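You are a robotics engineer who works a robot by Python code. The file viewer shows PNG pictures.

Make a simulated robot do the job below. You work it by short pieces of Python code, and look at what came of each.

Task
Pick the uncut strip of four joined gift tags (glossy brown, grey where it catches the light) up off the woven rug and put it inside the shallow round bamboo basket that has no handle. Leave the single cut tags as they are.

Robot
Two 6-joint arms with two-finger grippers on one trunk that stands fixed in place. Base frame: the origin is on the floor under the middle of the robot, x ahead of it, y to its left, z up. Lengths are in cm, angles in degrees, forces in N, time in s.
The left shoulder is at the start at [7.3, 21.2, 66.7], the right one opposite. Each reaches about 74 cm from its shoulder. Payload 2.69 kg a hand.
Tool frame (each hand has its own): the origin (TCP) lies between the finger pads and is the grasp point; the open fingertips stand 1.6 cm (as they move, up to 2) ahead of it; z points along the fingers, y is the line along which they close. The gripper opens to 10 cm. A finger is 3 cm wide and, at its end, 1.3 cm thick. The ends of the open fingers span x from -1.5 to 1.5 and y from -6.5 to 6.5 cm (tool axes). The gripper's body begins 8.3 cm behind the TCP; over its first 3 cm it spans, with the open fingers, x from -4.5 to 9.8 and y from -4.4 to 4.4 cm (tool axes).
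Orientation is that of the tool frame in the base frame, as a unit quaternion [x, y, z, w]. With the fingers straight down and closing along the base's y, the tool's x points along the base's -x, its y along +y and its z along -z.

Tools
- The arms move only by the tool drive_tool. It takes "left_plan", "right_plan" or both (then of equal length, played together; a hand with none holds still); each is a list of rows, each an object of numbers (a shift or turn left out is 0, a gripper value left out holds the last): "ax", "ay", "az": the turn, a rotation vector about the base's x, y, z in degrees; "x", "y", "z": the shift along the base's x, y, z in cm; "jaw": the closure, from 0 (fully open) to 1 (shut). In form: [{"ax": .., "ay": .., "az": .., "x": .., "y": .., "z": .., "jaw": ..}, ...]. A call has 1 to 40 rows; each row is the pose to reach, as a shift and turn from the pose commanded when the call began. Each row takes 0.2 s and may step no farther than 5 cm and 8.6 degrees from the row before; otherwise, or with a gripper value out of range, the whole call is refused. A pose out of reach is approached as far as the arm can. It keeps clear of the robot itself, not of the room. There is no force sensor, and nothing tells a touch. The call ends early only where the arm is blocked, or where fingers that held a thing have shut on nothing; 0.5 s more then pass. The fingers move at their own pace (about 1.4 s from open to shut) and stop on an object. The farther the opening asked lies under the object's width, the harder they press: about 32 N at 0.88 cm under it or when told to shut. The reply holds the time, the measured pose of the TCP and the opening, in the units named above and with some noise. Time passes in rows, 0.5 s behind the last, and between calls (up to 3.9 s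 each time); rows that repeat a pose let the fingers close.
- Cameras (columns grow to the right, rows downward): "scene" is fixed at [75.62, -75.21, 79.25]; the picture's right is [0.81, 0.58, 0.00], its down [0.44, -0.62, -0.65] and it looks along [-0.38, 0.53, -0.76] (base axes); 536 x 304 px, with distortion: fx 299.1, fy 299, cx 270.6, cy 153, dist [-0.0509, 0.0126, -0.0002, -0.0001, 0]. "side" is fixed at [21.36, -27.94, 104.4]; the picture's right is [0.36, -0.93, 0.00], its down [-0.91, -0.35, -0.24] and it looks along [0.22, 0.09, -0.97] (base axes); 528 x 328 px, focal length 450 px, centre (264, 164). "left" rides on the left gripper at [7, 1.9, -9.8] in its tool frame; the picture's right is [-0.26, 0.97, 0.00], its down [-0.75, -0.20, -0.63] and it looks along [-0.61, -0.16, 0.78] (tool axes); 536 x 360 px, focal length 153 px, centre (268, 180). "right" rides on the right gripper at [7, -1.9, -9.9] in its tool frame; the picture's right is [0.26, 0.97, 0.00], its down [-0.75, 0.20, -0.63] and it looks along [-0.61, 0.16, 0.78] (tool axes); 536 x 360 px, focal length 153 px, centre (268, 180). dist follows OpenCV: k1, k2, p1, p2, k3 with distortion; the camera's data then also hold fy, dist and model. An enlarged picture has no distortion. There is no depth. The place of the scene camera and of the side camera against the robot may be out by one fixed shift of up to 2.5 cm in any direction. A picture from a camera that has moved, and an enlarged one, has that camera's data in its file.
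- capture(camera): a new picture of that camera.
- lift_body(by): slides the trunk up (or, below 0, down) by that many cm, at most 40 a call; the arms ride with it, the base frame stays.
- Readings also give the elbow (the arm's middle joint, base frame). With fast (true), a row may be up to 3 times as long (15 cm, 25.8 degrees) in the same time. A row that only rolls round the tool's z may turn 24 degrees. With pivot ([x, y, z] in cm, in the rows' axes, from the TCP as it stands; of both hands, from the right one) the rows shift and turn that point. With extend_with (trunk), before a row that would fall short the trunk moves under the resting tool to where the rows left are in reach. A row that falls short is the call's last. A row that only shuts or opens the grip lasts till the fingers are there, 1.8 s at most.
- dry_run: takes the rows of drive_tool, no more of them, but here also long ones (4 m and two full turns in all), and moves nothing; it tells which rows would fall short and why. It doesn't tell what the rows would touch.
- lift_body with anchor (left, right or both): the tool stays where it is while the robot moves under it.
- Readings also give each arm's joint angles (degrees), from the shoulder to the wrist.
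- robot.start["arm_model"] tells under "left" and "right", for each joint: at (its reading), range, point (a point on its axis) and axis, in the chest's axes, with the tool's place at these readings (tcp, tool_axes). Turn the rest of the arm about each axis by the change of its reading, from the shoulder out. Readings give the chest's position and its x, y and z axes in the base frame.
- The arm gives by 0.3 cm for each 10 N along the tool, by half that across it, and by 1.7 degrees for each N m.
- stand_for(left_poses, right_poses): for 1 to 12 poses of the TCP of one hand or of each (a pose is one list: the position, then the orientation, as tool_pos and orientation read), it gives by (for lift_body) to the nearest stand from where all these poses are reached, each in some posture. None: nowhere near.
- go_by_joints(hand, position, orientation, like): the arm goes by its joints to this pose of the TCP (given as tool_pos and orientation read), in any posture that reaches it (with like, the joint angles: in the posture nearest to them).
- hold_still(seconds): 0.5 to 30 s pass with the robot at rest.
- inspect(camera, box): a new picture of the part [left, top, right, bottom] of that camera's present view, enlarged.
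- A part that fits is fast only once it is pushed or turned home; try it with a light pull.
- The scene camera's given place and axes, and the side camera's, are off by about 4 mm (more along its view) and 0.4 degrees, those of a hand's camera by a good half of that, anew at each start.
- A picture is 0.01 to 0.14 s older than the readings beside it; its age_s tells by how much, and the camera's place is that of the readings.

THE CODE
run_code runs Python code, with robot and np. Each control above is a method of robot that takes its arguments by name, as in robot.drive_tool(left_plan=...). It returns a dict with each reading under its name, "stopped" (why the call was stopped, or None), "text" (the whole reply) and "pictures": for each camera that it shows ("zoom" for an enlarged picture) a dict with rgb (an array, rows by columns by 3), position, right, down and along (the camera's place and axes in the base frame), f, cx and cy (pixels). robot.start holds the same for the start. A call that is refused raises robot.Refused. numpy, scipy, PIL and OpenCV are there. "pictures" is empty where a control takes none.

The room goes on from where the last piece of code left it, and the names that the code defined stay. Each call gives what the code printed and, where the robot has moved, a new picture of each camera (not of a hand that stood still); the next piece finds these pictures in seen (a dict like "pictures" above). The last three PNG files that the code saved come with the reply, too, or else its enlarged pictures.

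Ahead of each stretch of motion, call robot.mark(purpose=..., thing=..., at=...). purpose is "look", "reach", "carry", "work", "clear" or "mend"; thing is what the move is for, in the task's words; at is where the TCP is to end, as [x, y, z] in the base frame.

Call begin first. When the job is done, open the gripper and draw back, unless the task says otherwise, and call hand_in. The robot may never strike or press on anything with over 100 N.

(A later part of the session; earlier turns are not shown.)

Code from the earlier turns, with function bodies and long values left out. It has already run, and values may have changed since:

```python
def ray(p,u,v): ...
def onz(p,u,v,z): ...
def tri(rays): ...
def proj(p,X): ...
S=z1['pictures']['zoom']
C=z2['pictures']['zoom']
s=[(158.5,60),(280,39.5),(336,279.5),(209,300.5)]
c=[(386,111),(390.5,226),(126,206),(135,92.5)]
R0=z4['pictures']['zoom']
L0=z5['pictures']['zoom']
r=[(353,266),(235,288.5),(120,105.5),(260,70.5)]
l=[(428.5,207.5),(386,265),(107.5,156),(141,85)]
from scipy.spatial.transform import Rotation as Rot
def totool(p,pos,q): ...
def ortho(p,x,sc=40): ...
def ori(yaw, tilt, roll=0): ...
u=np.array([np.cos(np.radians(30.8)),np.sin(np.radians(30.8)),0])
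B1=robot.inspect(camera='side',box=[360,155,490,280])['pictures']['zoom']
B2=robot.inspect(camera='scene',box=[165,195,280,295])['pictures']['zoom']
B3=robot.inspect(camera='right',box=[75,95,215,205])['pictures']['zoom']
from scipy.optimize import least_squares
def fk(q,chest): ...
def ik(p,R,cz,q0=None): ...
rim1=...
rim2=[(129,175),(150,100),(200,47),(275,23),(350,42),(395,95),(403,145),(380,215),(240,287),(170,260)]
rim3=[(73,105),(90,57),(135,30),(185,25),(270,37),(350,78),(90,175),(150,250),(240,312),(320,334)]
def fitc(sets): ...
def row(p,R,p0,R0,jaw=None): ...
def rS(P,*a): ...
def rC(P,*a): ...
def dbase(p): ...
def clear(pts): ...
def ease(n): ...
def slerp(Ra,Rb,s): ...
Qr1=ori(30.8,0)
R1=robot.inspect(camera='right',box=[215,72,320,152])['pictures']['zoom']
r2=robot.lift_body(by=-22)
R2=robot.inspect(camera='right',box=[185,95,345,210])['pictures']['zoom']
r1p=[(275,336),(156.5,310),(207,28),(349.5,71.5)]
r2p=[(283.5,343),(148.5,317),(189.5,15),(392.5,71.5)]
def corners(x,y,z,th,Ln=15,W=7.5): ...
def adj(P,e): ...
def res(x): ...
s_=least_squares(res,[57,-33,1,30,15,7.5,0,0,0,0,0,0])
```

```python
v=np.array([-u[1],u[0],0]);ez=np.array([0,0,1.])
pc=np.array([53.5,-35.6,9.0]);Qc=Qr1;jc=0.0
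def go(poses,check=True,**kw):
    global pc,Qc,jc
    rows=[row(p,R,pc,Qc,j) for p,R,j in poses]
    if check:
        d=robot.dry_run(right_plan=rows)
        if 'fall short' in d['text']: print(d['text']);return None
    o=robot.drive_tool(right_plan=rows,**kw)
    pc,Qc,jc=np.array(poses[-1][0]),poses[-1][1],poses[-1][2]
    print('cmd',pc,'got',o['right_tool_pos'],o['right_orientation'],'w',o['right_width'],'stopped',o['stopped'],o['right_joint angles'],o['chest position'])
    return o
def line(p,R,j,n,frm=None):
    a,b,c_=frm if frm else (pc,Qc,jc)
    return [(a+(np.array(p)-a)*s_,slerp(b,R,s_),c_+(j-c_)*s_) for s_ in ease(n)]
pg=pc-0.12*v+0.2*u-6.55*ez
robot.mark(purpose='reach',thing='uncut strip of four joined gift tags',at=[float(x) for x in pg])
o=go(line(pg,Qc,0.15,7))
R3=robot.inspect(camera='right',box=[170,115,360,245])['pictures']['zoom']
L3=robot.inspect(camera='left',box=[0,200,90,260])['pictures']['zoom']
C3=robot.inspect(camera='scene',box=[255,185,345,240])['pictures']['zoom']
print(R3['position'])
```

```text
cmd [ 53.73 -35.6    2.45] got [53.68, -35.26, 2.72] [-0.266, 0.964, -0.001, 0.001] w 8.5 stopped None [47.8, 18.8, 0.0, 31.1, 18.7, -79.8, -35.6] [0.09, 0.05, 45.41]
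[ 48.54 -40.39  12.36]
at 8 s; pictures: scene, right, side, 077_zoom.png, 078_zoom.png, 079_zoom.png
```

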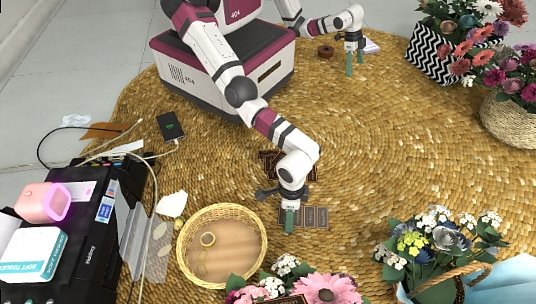

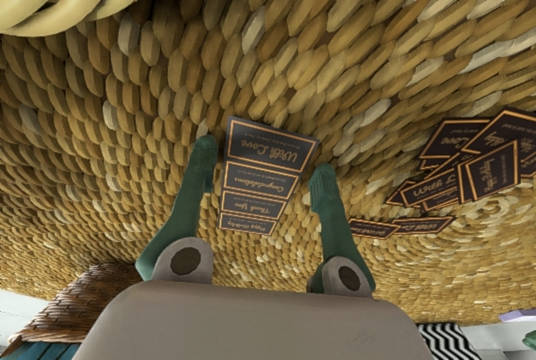

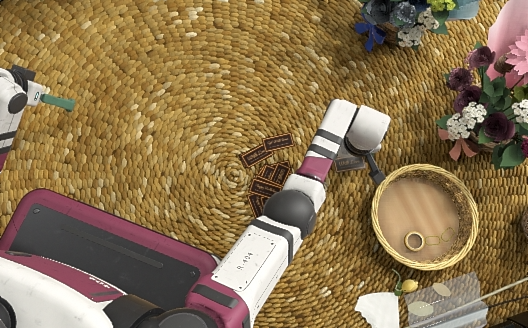

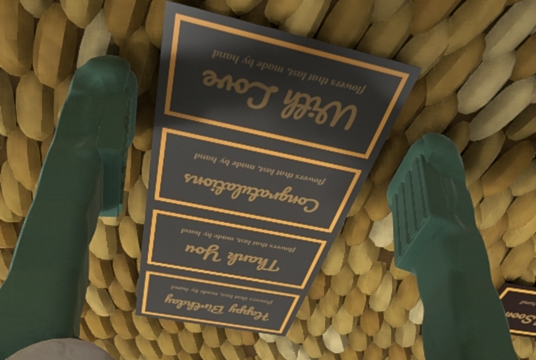

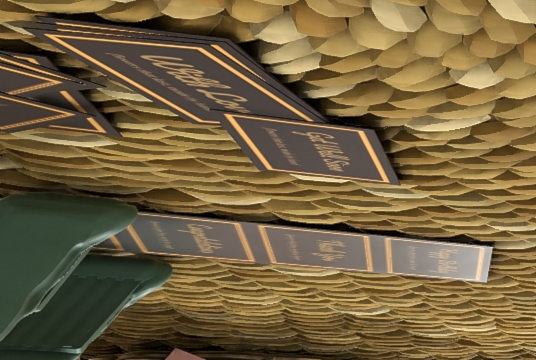

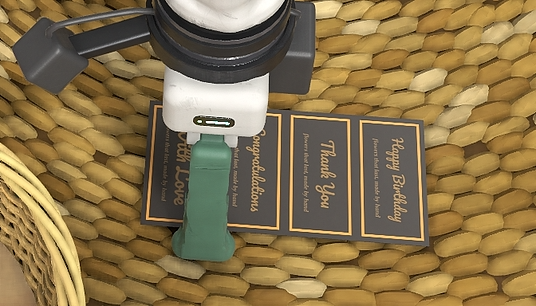

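```python
r3p=[(286,337.5),(135.5,314),(165,0),(420.5,67.5)]
def cardfit(P,pts):
    s_=least_squares(lambda x:np.concatenate([proj(P,X)-a for X,a in zip(corners(*x),pts)]),[57,-33,1,30])
    d=s_.x[:3]-P['position']
    print(s_.x,'rel cam u,v,z',np.array([d@u,d@v,d[2]]),np.abs(s_.fun).max())
cardfit(R2,r2p);cardfit(R3,r3p)
# fingertip heights from the left camera's low view
for nm,a in (('near finger',(138,208)),('far finger',(173,266))):
    o_,d_=ray(L3,*a)
    for z in (0.5,1,1.5): print(nm,z,onz(L3,*a,z))
for a in ((493,247),(485,283)):
    for z in (0.5,1,1.5): print('card corner',z,onz(L3,*a,z))
T1=robot.inspect(camera='right',box=[165,115,255,175])['pictures']['zoom']
T2=robot.inspect(camera='right',box=[275,150,365,210])['pictures']['zoom']
```

```text
[ 57.61 -33.08   0.48  30.9 ] rel cam u,v,z [ 11.72   1.78 -18.11] 1.2196301366219018
[ 57.55 -32.94   0.6   31.17] rel cam u,v,z [ 11.55   1.79 -11.76] 1.6039420947853955
near finger 0.5 [ 54.14 -36.09   0.5 ]
near finger 1 [ 53.44 -33.95   1.  ]
near finger 1.5 [ 52.73 -31.81   1.5 ]
far finger 0.5 [ 59.73 -45.57   0.5 ]
far finger 1 [ 58.86 -43.14   1.  ]
far finger 1.5 [ 57.98 -40.71   1.5 ]
card corner 0.5 [ 63.9  -31.05   0.5 ]
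card corner 1 [ 62.9  -29.06   1.  ]
card corner 1.5 [ 61.9  -27.07   1.5 ]
card corner 0.5 [ 68.13 -38.27   0.5 ]
card corner 1 [ 67.   -36.06   1.  ]
card corner 1.5 [ 65.87 -33.86   1.5 ]
at 8 s; pictures: 081_zoom.png, 082_zoom.png
```

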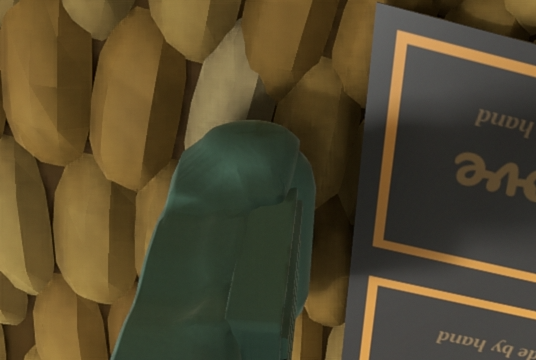

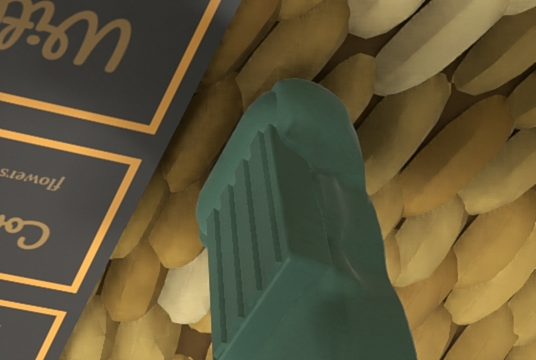

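```python
robot.mark(purpose='reach',thing='uncut strip of four joined gift tags',at=[float(x) for x in pc])
o=go([(pc,Qc,j) for j in (0.24,0.31,0.37,0.42)])
R4=robot.inspect(camera='right',box=[170,105,360,240])['pictures']['zoom']
L4=robot.inspect(camera='left',box=[0,200,90,260])['pictures']['zoom']
C4=robot.inspect(camera='scene',box=[255,185,345,240])['pictures']['zoom']
print(R4['position'])
```

```text
cmd [ 53.73 -35.6    2.45] got [53.8, -35.24, 2.8] [-0.267, 0.964, 0.001, 0.002] w 5.94 stopped None [47.6, 18.9, 0.0, 31.8, 18.8, -80.2, -35.6] [0.08, 0.06, 45.4]
[ 48.53 -40.46  12.65]
at 11 s; pictures: scene, right, side, 085_zoom.png, 086_zoom.png, 087_zoom.png
```

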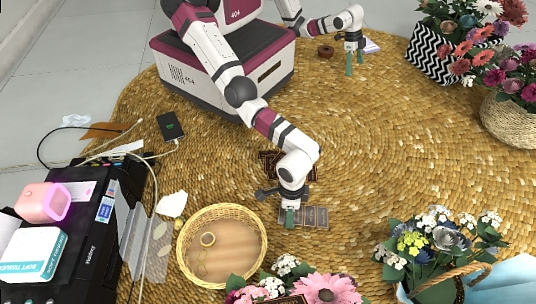

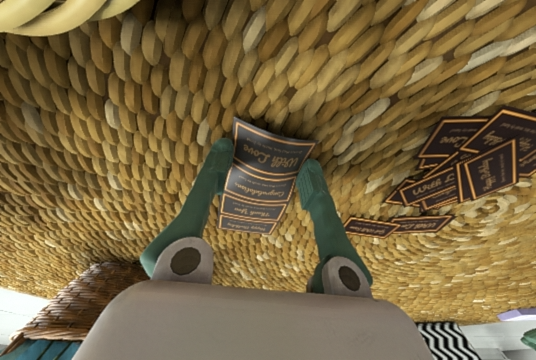

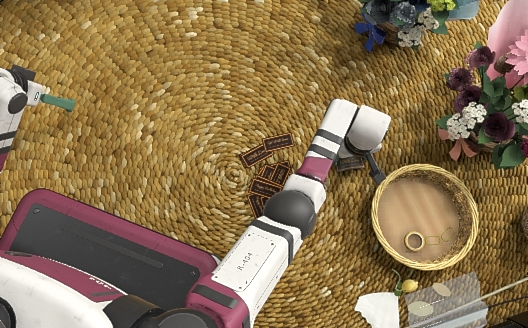

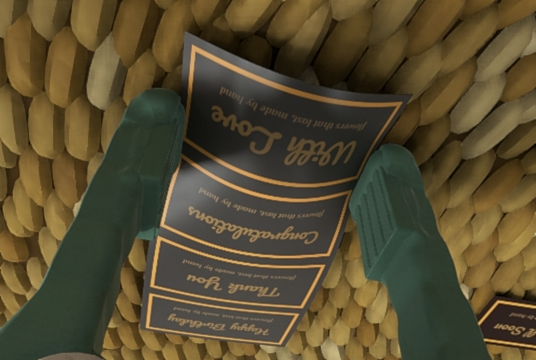

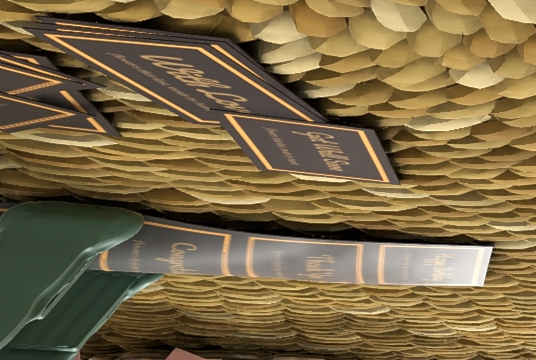

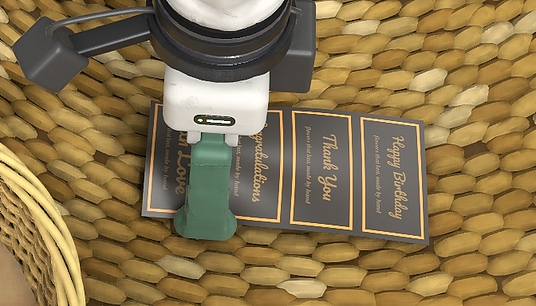

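```python
T1=robot.inspect(camera='right',box=[185,125,275,195])['pictures']['zoom']
T2=robot.inspect(camera='right',box=[260,145,350,205])['pictures']['zoom']
T3=robot.inspect(camera='side',box=[310,130,398,184])['pictures']['zoom']
```

```text
at 11 s; pictures: 089_zoom.png, 090_zoom.png, 091_zoom.png
```

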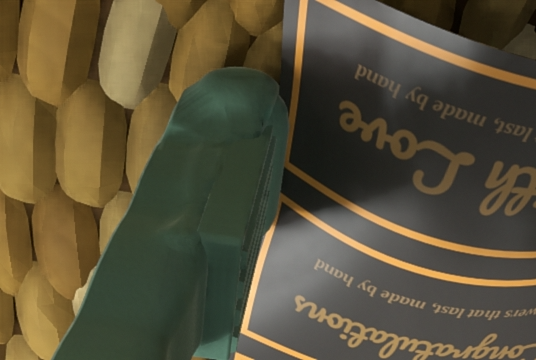

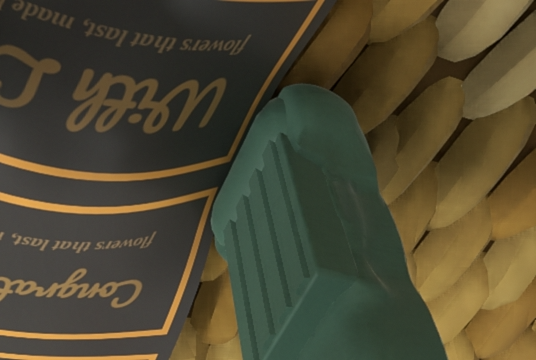

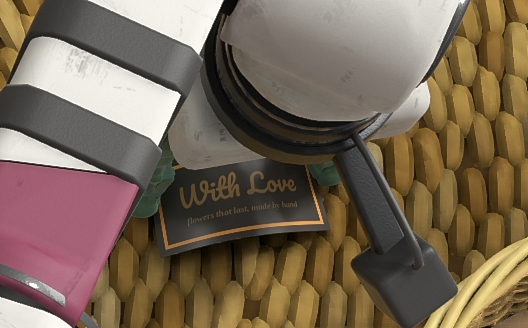

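```python
robot.mark(purpose='carry',thing='uncut strip of four joined gift tags',at=[47.0,-50.0,4.0])
o=go([(pc,Qc,0.46)]+line(pc+4.5*ez,Qc,0.46,8,frm=(pc,Qc,0.46)))
R5=robot.inspect(camera='right',box=[170,105,360,240])['pictures']['zoom']
L5=robot.inspect(camera='left',box=[0,215,90,275])['pictures']['zoom']
C5=robot.inspect(camera='scene',box=[255,180,345,235])['pictures']['zoom']
```

```text
cmd [ 53.73 -35.6    6.95] got [53.63, -35.29, 4.18] [-0.268, 0.964, -0.001, 0.0] w 5.36 stopped stopped in row 5 (right hand): the held thing left the tool; the commanded pose is now the measured one [45.2, 19.4, 0.0, 40.1, 18.7, -86.0, -33.9] [0.13, 0.03, 45.39]
at 12 s; pictures: scene, right, side, 094_zoom.png, 095_zoom.png, 096_zoom.png
```

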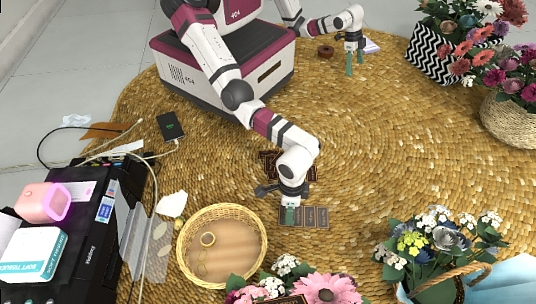

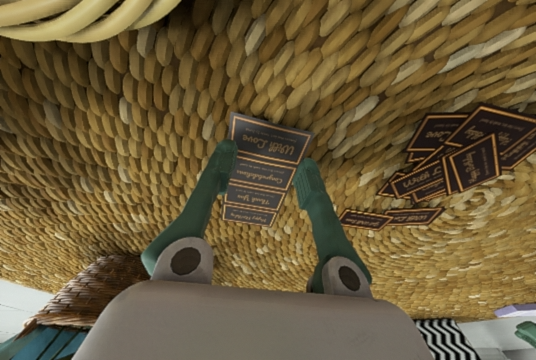

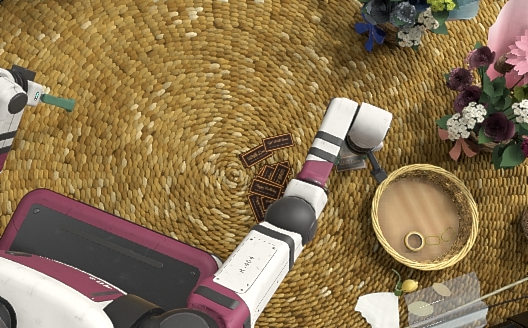

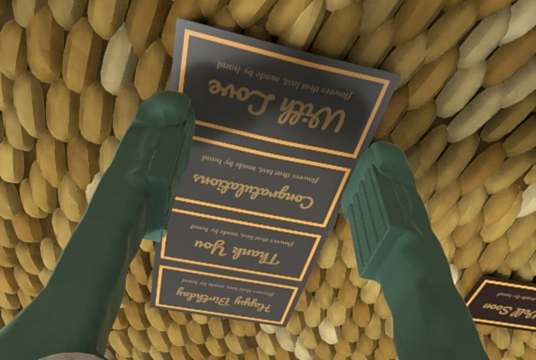

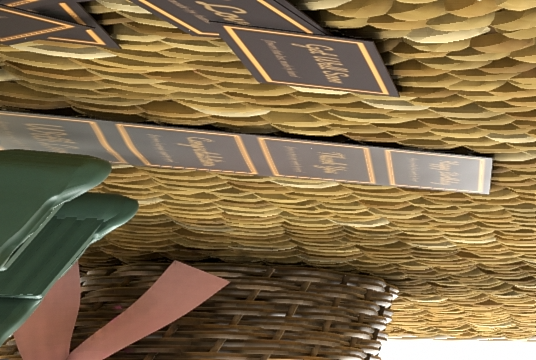

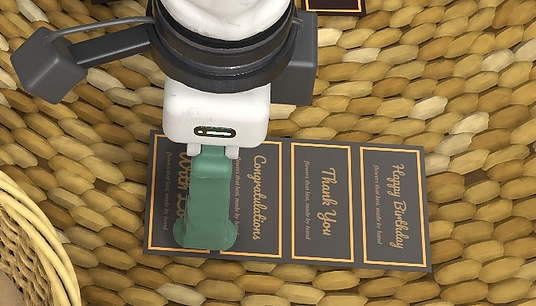

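```python
r5p=[(284.5,326.5),(150.5,306),(177,17.5),(400,75)]
cardfit(R5,r5p);cardfit(R3,r3p)
print(R5['position'],R4['position'],R3['position'])
for a in ((185,32),(181,120),(165,195),(156,232),(140,328),(412,95),(372,155),(350,205),(338,250),(286,346)):
    d=onz(R4,*a,R4['position'][2]-11.85)-R4['position'];print(a,round(d@u-7,2),round(d@v-1.87,2))
```

```text
[ 57.66 -32.98   0.6   31.75] rel cam u,v,z [ 11.71   1.83 -13.36] 0.8567871701704348
[ 57.55 -32.94   0.6   31.17] rel cam u,v,z [ 11.55   1.79 -11.76] 1.6039420947853955
[ 48.54 -40.55  13.96] [ 48.53 -40.46  12.65] [ 48.54 -40.39  12.36]
(185, 32) -2.87 -3.41
(181, 120) -0.08 -3.19
(165, 195) 3.18 -3.4
(156, 232) 5.18 -3.56
(140, 328) 12.15 -3.79
(412, 95) -2.82 3.6
(372, 155) -0.46 3.3
(350, 205) 1.83 3.4
(338, 250) 4.24 3.83
(286, 346) 11.8 3.75
at 12 s; pictures: none, as the robot has not moved
```

```python
pc=np.array([53.65,-35.65,4.25]);jc=0.46
robot.mark(purpose='mend',thing='uncut strip of four joined gift tags',at=[54.0,-35.45,2.45])
pg=pc+0.45*u-1.8*ez
a0=pc.copy()
poses=[(a0+(pg-a0)*s_,Qc,j) for s_,j in ((0.05,0.3),(0.12,0.18),(0.2,0.18),(0.35,0.18),(0.6,0.18),(0.85,0.18),(1,0.18))]
poses+=[(pg,Qc,j) for j in (0.25,0.33,0.41,0.49,0.56,0.62,0.68)]
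o=go(poses)
R6=robot.inspect(camera='right',box=[170,105,360,240])['pictures']['zoom']
L6=robot.inspect(camera='left',box=[0,215,90,275])['pictures']['zoom']
C6=robot.inspect(camera='scene',box=[255,180,345,235])['pictures']['zoom']
print(R6['position'])
```

```text
cmd [ 54.04 -35.42   2.45] got [54.02, -35.15, 2.79] [-0.269, 0.963, 0.0, 0.001] w 3.27 stopped None [50.2, 18.6, 0.0, 26.5, 18.6, -77.7, -36.5] [0.09, 0.05, 45.4]
[ 49.02 -40.29  12.53]
at 18 s; pictures: scene, right, side, 100_zoom.png, 101_zoom.png, 102_zoom.png
```

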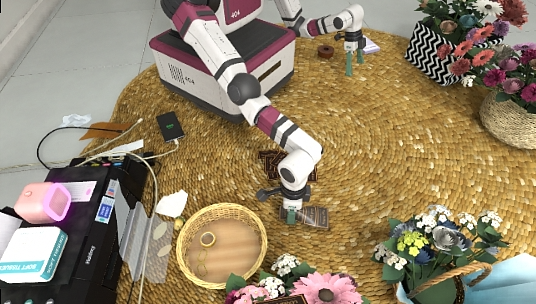

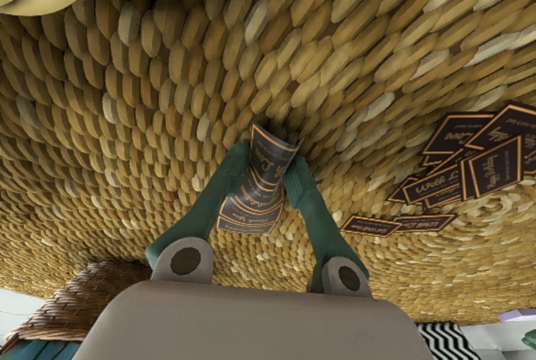

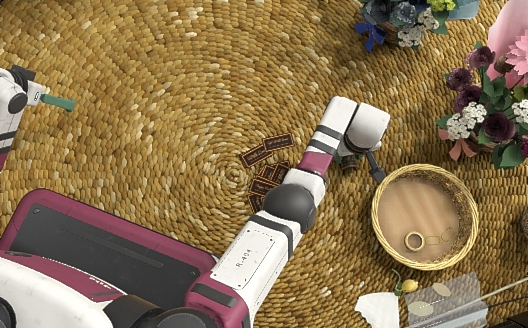

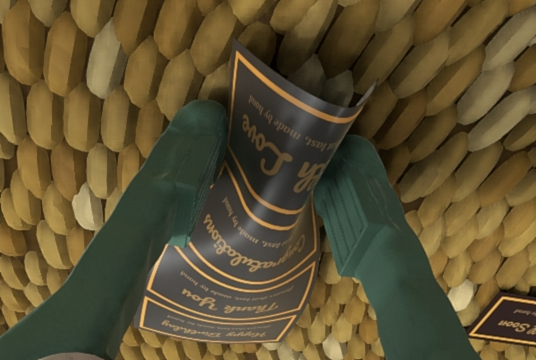

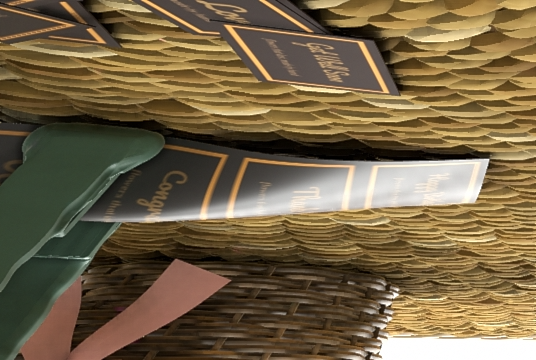

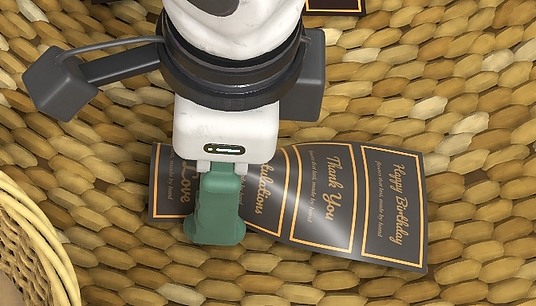

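```python
robot.mark(purpose='carry',thing='uncut strip of four joined gift tags',at=[47.0,-50.0,4.0])
a0=pc.copy()
zs=[0.15,0.4,0.8,1.4,2.3,3.5,5,6.6,8.2,9.5,10.4,10.8]
o=go([(a0+ez*z-u*3*(z/10.8)**2,Qc,jc) for z in zs])
R7=robot.inspect(camera='right',box=[170,105,360,240])['pictures']['zoom']
C7=robot.inspect(camera='scene',box=[235,155,345,235])['pictures']['zoom']
L7=robot.inspect(camera='left',box=[0,225,90,285])['pictures']['zoom']
```

```text
cmd [ 51.46 -36.96  13.25] got [51.46, -36.78, 13.03] [-0.269, 0.963, 0.0, 0.0] w 3.21 stopped None [38.8, 26.0, 0.0, 71.7, 25.6, -110.6, -27.6] [0.13, 0.03, 45.39]
at 21 s; pictures: scene, right, side, 106_zoom.png, 107_zoom.png, 108_zoom.png
```

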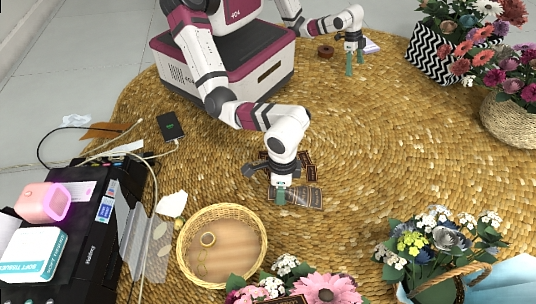

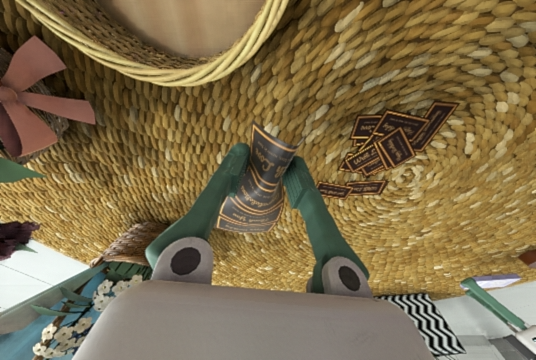

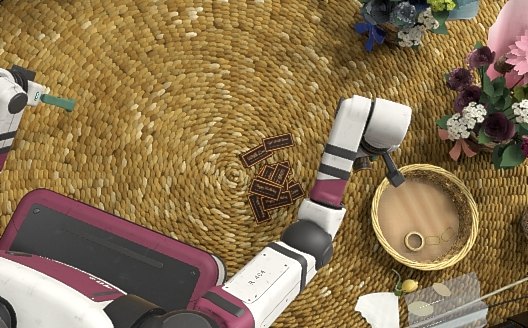

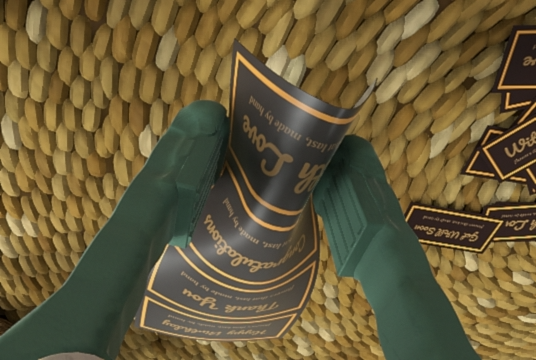

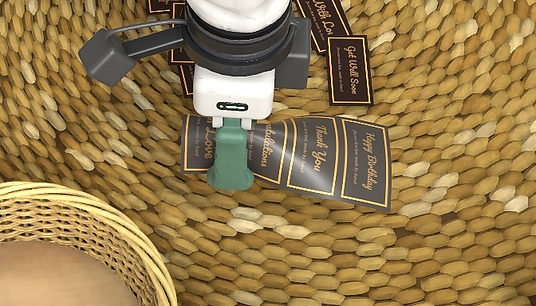

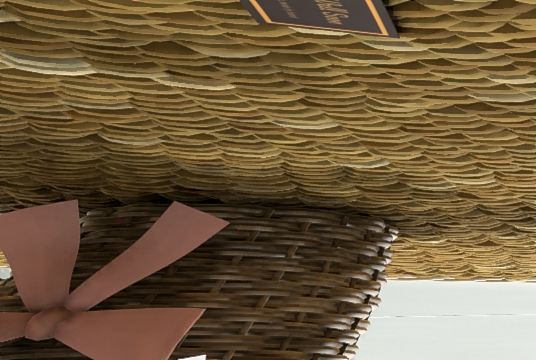

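```python
def sh(P,d):
    P=dict(P);P['position']=P['position']+np.array(d);return P
dS=[-0.07,1.8,0.67];dC=[-0.72,1.24,0.17]
B1s,B2s=sh(B1,dS),sh(B2,dC)
Rn=seen['right']
rimn=[(20,14),(60,42),(100,63),(140,80),(175,86),(210,82),(245,62),(275,28)]
print(fitc([(B1s,rim1,0),(B2s,rim2,0),(B3,rim3,0),(Rn,rimn,0)]))
fl1=[(165,85),(200,63),(240,61),(290,73),(330,105),(353,160),(348,205),(320,252),(280,272)]
fl2=[(165,190),(180,130),(225,85),(280,68),(330,78),(370,115),(382,160)]
fl3=[(205,58),(183,85),(181,130),(205,180),(255,228),(320,266)]
print(fitc([(B1s,fl1,0),(B2s,fl2,0),(B3,fl3,0)]))
for nm,a,b,c_ in (('tape',(236,226),(224,132),(294,112)),('band1',(283,224),(210,185),(247,117)),('band2',(323,208),(206,227),(211,140))):
    print(nm,tri([ray(B1s,*a),ray(B2s,*b),ray(B3,*c_)]))
print('tape dia',np.linalg.norm(onz(B1s,209,226,2.5)-onz(B1s,263,226,2.5)))
F1=sh(robot.inspect(camera='side',box=[400,40,528,200])['pictures']['zoom'],dS)
F2=sh(robot.inspect(camera='scene',box=[200,220,370,304])['pictures']['zoom'],dC)
F3=robot.inspect(camera='right',box=[0,10,200,270])['pictures']['zoom']
```

```text
(array([ 45.73, -54.57,   6.61,  11.68]), np.float64(0.5263007036092322))
(array([ 45.67, -54.48,   1.28,   9.65]), np.float64(0.28516362788113625))
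tape (array([ 40.28, -55.17,   2.53]), [0.07, 0.07, 0.06])
band1 (array([ 42.18, -59.24,   1.32]), [0.07, 0.07, 0.1])
band2 (array([ 44.63, -62.08,   1.51]), [0.07, 0.16, 0.1])
tape dia 4.635851998033109
at 21 s; pictures: 110_zoom.png, 111_zoom.png, 112_zoom.png
```

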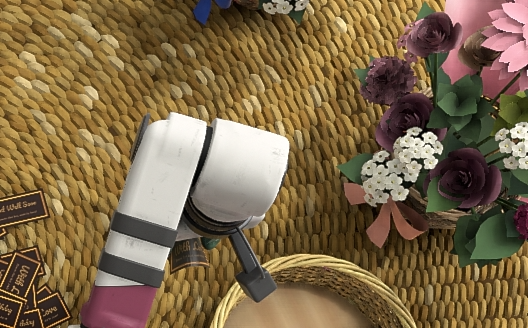

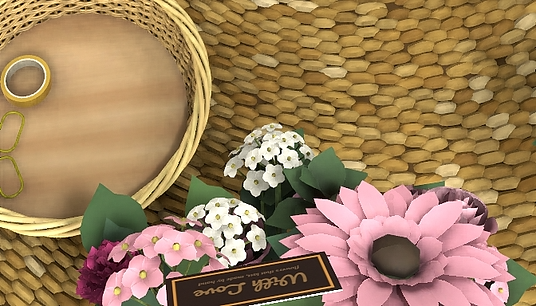

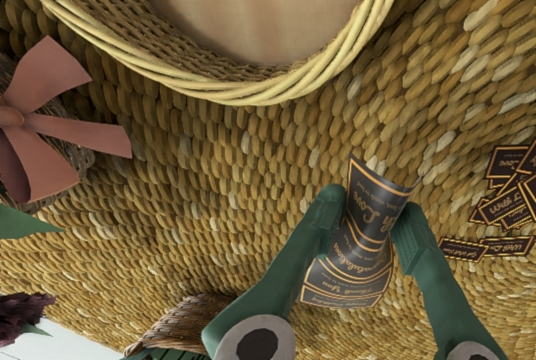

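```python
R1f=dict(R1);R1f.update(f=153.1,cx=268,cy=180)
for nm,a,b in (('white1',(388,178),(118,67)),('white2',(418,148),(72,75)),('carn',(388,78),(118,135)),('rose',(465,177),(40,30)),('rose2',(405,120),(100,108)),('leaf',(340,167),(160,97)),('bow',(372,232),(148,42))):
    print(nm,tri([ray(F1,*a),ray(R1f,*b)]))
print('leaf',tri([ray(F1,462,267),ray(F2,100,183)]),'white',tri([ray(F1,388,178),ray(F2,268,155)]))
print('bow',tri([ray(F1,345,190),ray(F3,128,140)]),tri([ray(F1,374,240),ray(F3,70,55)]))
bc=np.array([45.7,-54.5]);tp=np.array([40.28,-55.17])
for yaw in (-84,-75,-65,-55):
    a=np.array([np.cos(np.radians(yaw)),np.sin(np.radians(yaw))]);b=np.array([-a[1],a[0]])
    print(yaw,'tape in card axes',(tp-bc)@a,(tp-bc)@b,'band2',(np.array([44.63,-62.08])-bc)@a,(np.array([44.63,-62.08])-bc)@b)
    cc=bc+1.4*b;tcp=cc-4.25*a
    for z in (4,12.5):
        q,e=ik(np.r_[tcp,z],ori(yaw,0),45.4);print(tcp,q.round(0),e)
```

```text
white1 (array([ 64.09, -53.86,  14.75]), [0.26, 0.26])
white2 (array([ 65.41, -54.23,  20.23]), [0.42, 0.42])
carn (array([ 75.48, -51.21,  14.07]), [0.21, 0.21])
rose (array([ 66.54, -60.99,  15.38]), [0.44, 0.44])
rose2 (array([ 69.94, -53.18,  16.85]), [0.11, 0.11])
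leaf (array([ 65.38, -49.61,  11.28]), [0.09, 0.09])
bow (array([ 62.78, -57.28,   3.12]), [0.14, 0.14])
leaf (array([ 56.37, -61.59,  18.57]), [0.02, 0.02]) white (array([ 63.69, -53.17,  16.35]), [0.15, 0.15])
bow (array([ 67.35, -53.91,   1.17]), [0.39, 0.39]) (array([ 62.56, -58.31,   1.68]), [0.13, 0.13])
-84 tape in card axes 0.09978539898606287 -5.460342743285371 band2 7.42663051119512 -1.8564641796128658
[ 46.65 -50.13] [ 37.  37.   0.  42.  33. -85.  67.] 7.620236077660832e-12
[ 46.65 -50.13] [  34.   44.    0.   64.   40. -103.   76.] 5.401815943954513e-12
-75 tape in card axes -0.7556289208419854 -5.408726738705441 band2 7.044781385011439 -2.9953889960064104
[ 45.95 -50.03] [ 34.  38.   0.  47.  34. -87.  60.] 2.4226506137739733e-14
[ 45.95 -50.03] [  31.   45.    0.   68.   41. -104.   68.] 8.833987630511083e-12
-65 tape in card axes -1.6833647613200344 -5.195342441104914 band2 6.417611485675256 -4.173195756123716
[ 45.17 -50.06] [ 31.  38.   0.  52.  35. -89.  51.] 3.7301454079758305e-14
[ 45.17 -50.06] [  29.   46.    0.   71.   43. -104.   60.] 1.0732978342944891e-11
-55 tape in card axes -2.5599524153490454 -4.824100292401539 band2 5.595445708814937 -5.22420207493015
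[ 44.41 -50.22] [ 29.  39.   0.  55.  36. -90.  42.] 6.87215098244103e-11
[ 44.41 -50.22] [  27.   47.    0.   74.   44. -105.   51.] 1.3036717158654643e-11
at 21 s; pictures: none, as the robot has not moved
```

```python
yaw=-82
a=np.array([np.cos(np.radians(yaw)),np.sin(np.radians(yaw))]);b=np.array([-a[1],a[0]])
tcp=bc+1.4*b-4.25*a+np.array([0,-0.2])
robot.mark(purpose='carry',thing='uncut strip of four joined gift tags',at=[float(tcp[0]),float(tcp[1]),3.9])
o=go(line(np.r_[tcp,11.3],ori(yaw,0),jc,22))
R8=robot.inspect(camera='right',box=[140,60,400,250])['pictures']['zoom']
C8=sh(robot.inspect(camera='scene',box=[165,185,285,295])['pictures']['zoom'],dC)
```

```text
cmd [ 46.49 -50.3   11.3 ] got [46.53, -50.05, 11.03] [0.656, 0.755, 0.0, -0.001] w 3.21 stopped None [33.2, 42.1, 0.0, 60.6, 37.9, -99.5, 72.2] [0.13, 0.02, 45.4]
at 25 s; pictures: scene, right, side, 115_zoom.png, 116_zoom.png
```

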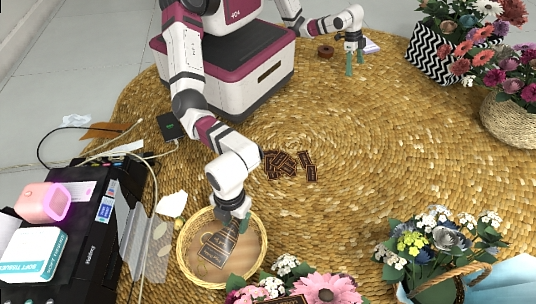

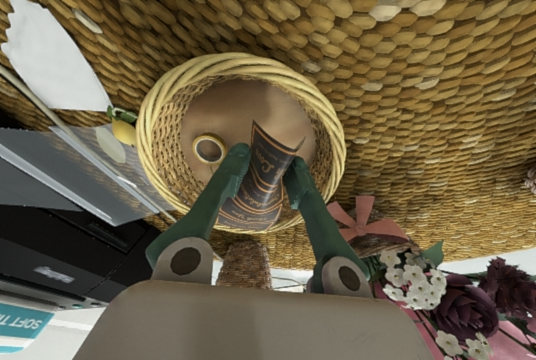

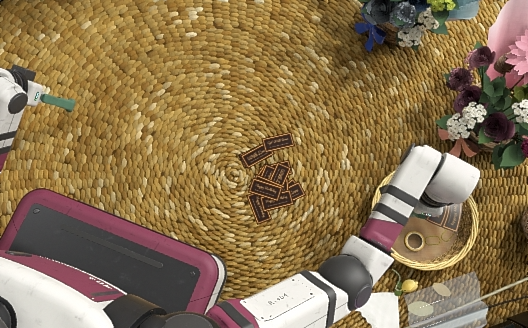

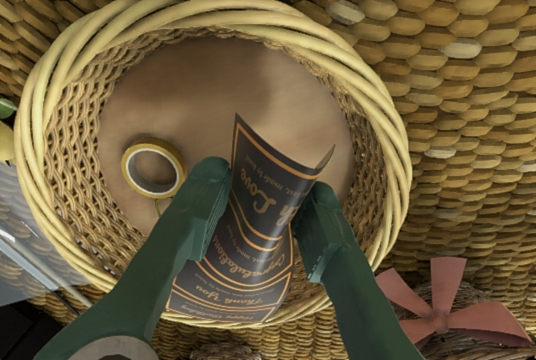

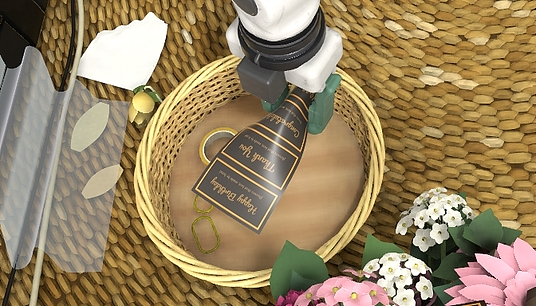

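```python
fl8=[(98,125),(108,88),(140,55),(205,36),(265,46),(315,80),(347,125),(354,165),(105,175),(135,228)]
print(fitc([(B1s,fl1,0),(B2s,fl2,0),(B3,fl3,0),(R8,fl8,0)]))
Q=np.array([onz(R8,*p,1.25)[:2] for p in fl8])
s_=least_squares(lambda x:np.linalg.norm(Q-x[:2],axis=1)-x[2],[45,-54,9]);print(s_.x)
print('tape',onz(R8,152,170,2.53))
for p1,p2 in (((163,313),(191,191)),((266,324),(259,233))):
    X,e=tri([ray(R8,*p1),ray(C8,*p2)]);print(X,e,np.linalg.norm(X[:2]-s_.x[:2]),(X[:2]-s_.x[:2])@a,(X[:2]-s_.x[:2])@b)
for p1 in ((235,112),(336,145)):
    X=onz(R8,*p1,R8['position'][2]-11.85);print(X,(X[:2]-s_.x[:2])@a,(X[:2]-s_.x[:2])@b)
```

```text
(array([ 45.57, -54.55,   1.51,   9.51]), np.float64(0.455326590189566))
[ 45.37 -54.88   9.55]
tape [ 40.06 -55.28   2.53]
[ 43.93 -61.38   9.33] [0.06, 0.06] 6.665012416008462 6.24394072950213 -2.3314361822729293
[ 51.1  -60.55   8.83] [0.01, 0.01] 8.062436822949856 6.412199267011582 4.8873907235040965
[ 43.93 -47.09   9.1 ] -7.915257823513608 -0.34272063667823754
[ 48.35 -46.68   9.1 ] -7.704079313425588 4.088191032553755
at 25 s; pictures: none, as the robot has not moved
```

```python
pp=np.r_[pc[:2]+0.4*a-0.15*b,3.95]
robot.mark(purpose='carry',thing='uncut strip of four joined gift tags',at=[float(x) for x in pp])
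o=go(line(pp,Qc,jc,9))
if o and not o['stopped']:
    robot.mark(purpose='clear',thing='uncut strip of four joined gift tags',at=[float(x) for x in pp])
    o=go([(pc,Qc,j) for j in (0.62,0.55,0.48,0.41,0.34,0.27)],check=False)
R9=robot.inspect(camera='right',box=[130,60,410,260])['pictures']['zoom']
C9=robot.inspect(camera='scene',box=[165,190,285,295])['pictures']['zoom']
```

```text
cmd [ 46.4  -50.71   3.95] got [46.32, -50.27, 3.82] [0.655, 0.756, -0.001, -0.002] w 3.21 stopped None [38.2, 36.6, 0.0, 36.2, 32.2, -82.1, 62.6] [0.13, 0.03, 45.4]
cmd [ 46.4  -50.71   3.95] got [46.45, -50.35, 3.68] [0.654, 0.756, -0.001, -0.001] w 7.33 stopped None [38.6, 36.6, 0.0, 35.5, 32.1, -81.8, 62.3] [0.13, 0.03, 45.4]
at 31 s; pictures: scene, right, side, 121_zoom.png, 122_zoom.png
```

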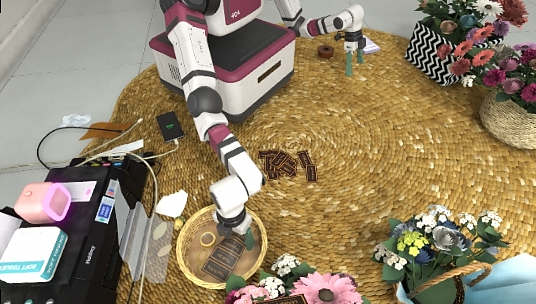

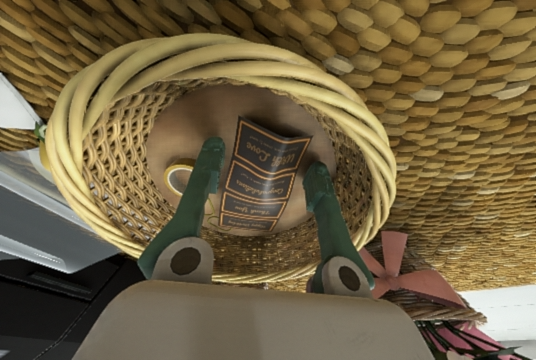

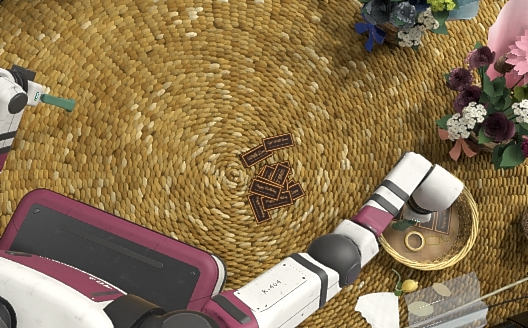

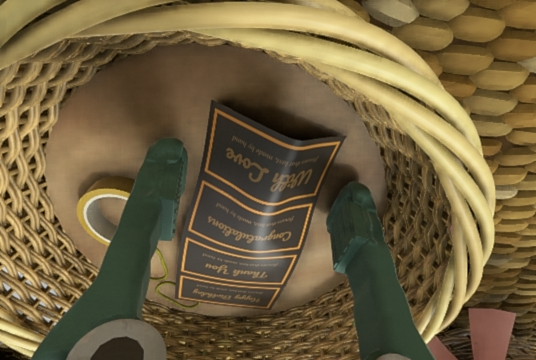

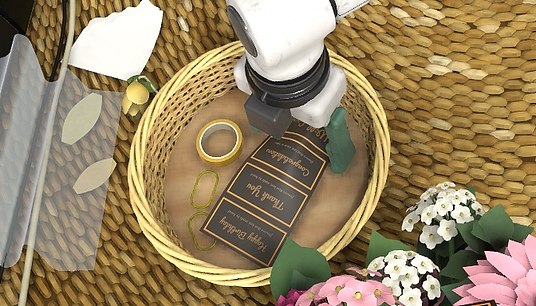

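```python
a0=pc.copy();end=np.array([41.,-41.,19.])
robot.mark(purpose='clear',thing='shallow round bamboo basket',at=[float(x) for x in end])
poses=[]
for s_ in ease(12):
    h=max(0,(s_-0.35)/0.65)**1.7
    zf=1-(1-s_)**1.3
    poses.append((a0+(end-a0)*np.array([h,h,zf]),slerp(Qc,ori(-75,14),h),0.27*(1-min(1,max(0,(zf-0.2)/0.6)))))
o=go(poses)
G1=robot.inspect(camera='scene',box=[165,190,285,295])['pictures']['zoom']
G2=robot.inspect(camera='side',box=[310,100,500,290])['pictures']['zoom']
G3=robot.inspect(camera='right',box=[170,80,390,230])['pictures']['zoom']
```

```text
right hand would fall short: row 9, 10, 11, 12 (row 9: joint 5 at its end (1 is at the shoulder); short by 2.2 cm and 3.0 degrees; another posture of the arm reaches the last pose; with extend_with the robot looks for a place from which the rows are in reach)
at 31 s; pictures: scene, side, 125_zoom.png, 126_zoom.png, 127_zoom.png
```

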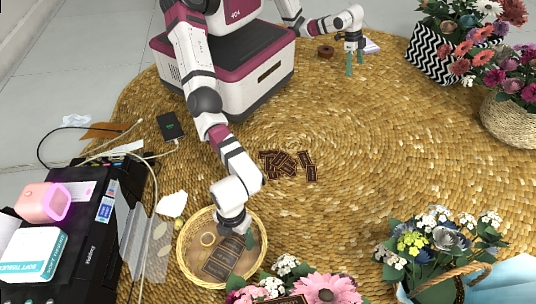

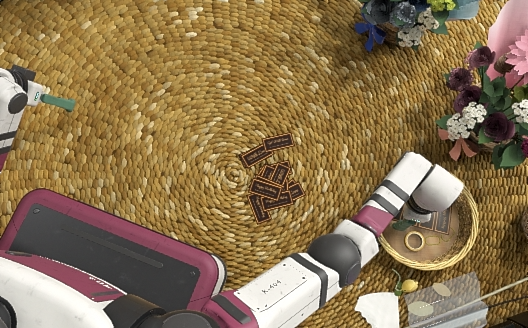

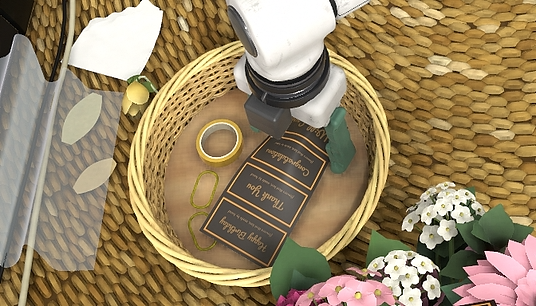

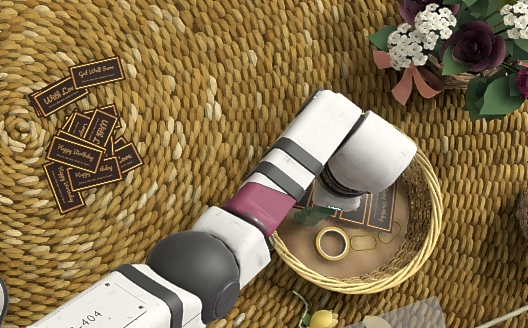

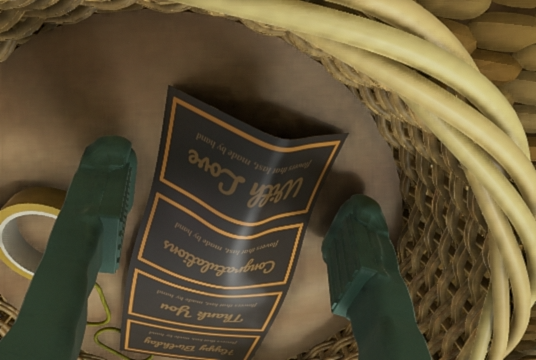

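```python
end=np.array([44.,-43.,18.])
Qe=Rot.from_rotvec(np.radians(-24)*np.array([np.sin(np.radians(25)),np.cos(np.radians(25)),0]))*Qc
poses=[]
for s_ in ease(12):
    h=max(0,(s_-0.3)/0.7)**1.5
    zf=1-(1-s_)**1.2
    poses.append((a0+(end-a0)*np.array([h,h,zf]),slerp(Qc,Qe,max(0,(s_-0.15)/0.85)),0.27*(1-min(1,max(0,(zf-0.25)/0.6)))))
q=o['right_joint angles'] if o else [38.6,36.6,0,35.5,32.1,-81.8,62.3]
for p,R,j in poses[2::3]:
    q,e=ik(p,R,45.4,q);pts=fk(q,np.array([0,0,45.4]))[2];print(p,q.round(0),round(e,2),pts[3],round(clear(pts),1))
robot.mark(purpose='clear',thing='shallow round bamboo basket',at=[float(x) for x in end])
o=go(poses)
G1=robot.inspect(camera='scene',box=[165,190,285,295])['pictures']['zoom']
G2=robot.inspect(camera='side',box=[310,100,500,290])['pictures']['zoom']
```

```text
[ 46.4  -50.71   6.54] [ 34.  40.   0.  50.  35. -91.  67.] 0.0 [ 25.34 -37.72  28.77] 15.1
[ 46.04 -49.54  11.88] [ 22.  46.   0.  83.  41. -97.  82.] 0.0 [ 19.61 -40.87  27.26] 15.5
[ 44.76 -45.43  16.49] [ 13.  48.   0. 108.  39. -99.  97.] 0.0 [ 15.54 -42.21  26.54] 15.7
[ 44. -43.  18.] [  10.   46.    0.  118.   35. -102.  101.] 0.0 [ 14.52 -41.6   25.45] 15.2
cmd [ 44. -43.  18.] got [44.15, -42.75, 17.81] [0.642, 0.739, 0.055, 0.197] w 9.98 stopped None [10.3, 43.5, 0.0, 117.0, 32.7, -101.8, 99.6] [0.12, 0.03, 45.4]
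at 34 s; pictures: scene, right, side, 131_zoom.png, 132_zoom.png
```

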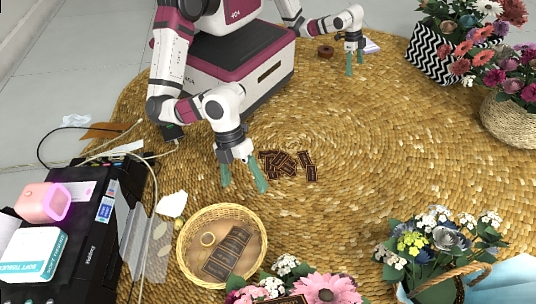

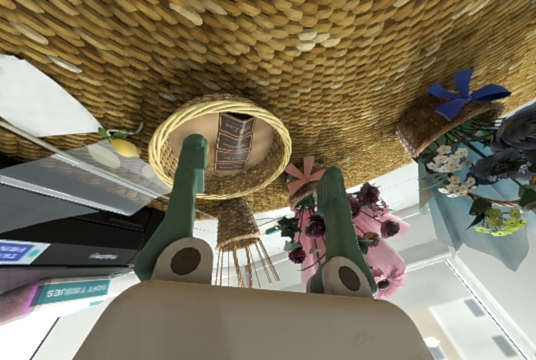

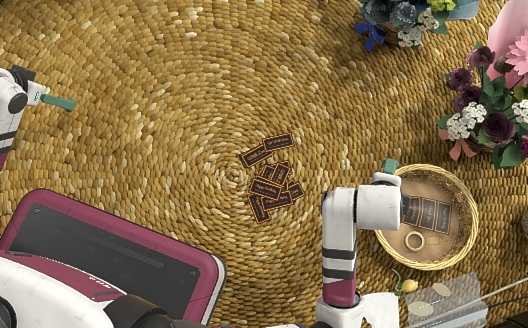

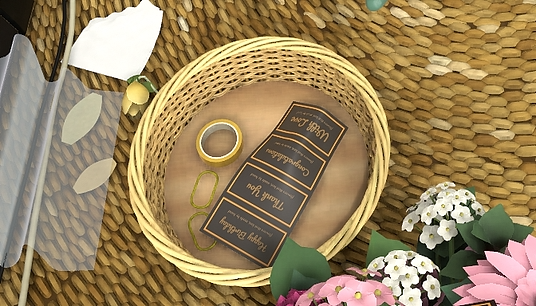

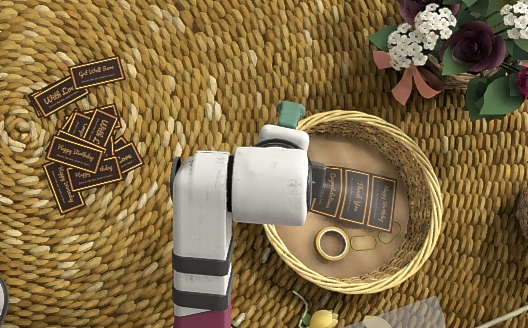

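Request:
hand_in()

```text
Handed in.
```

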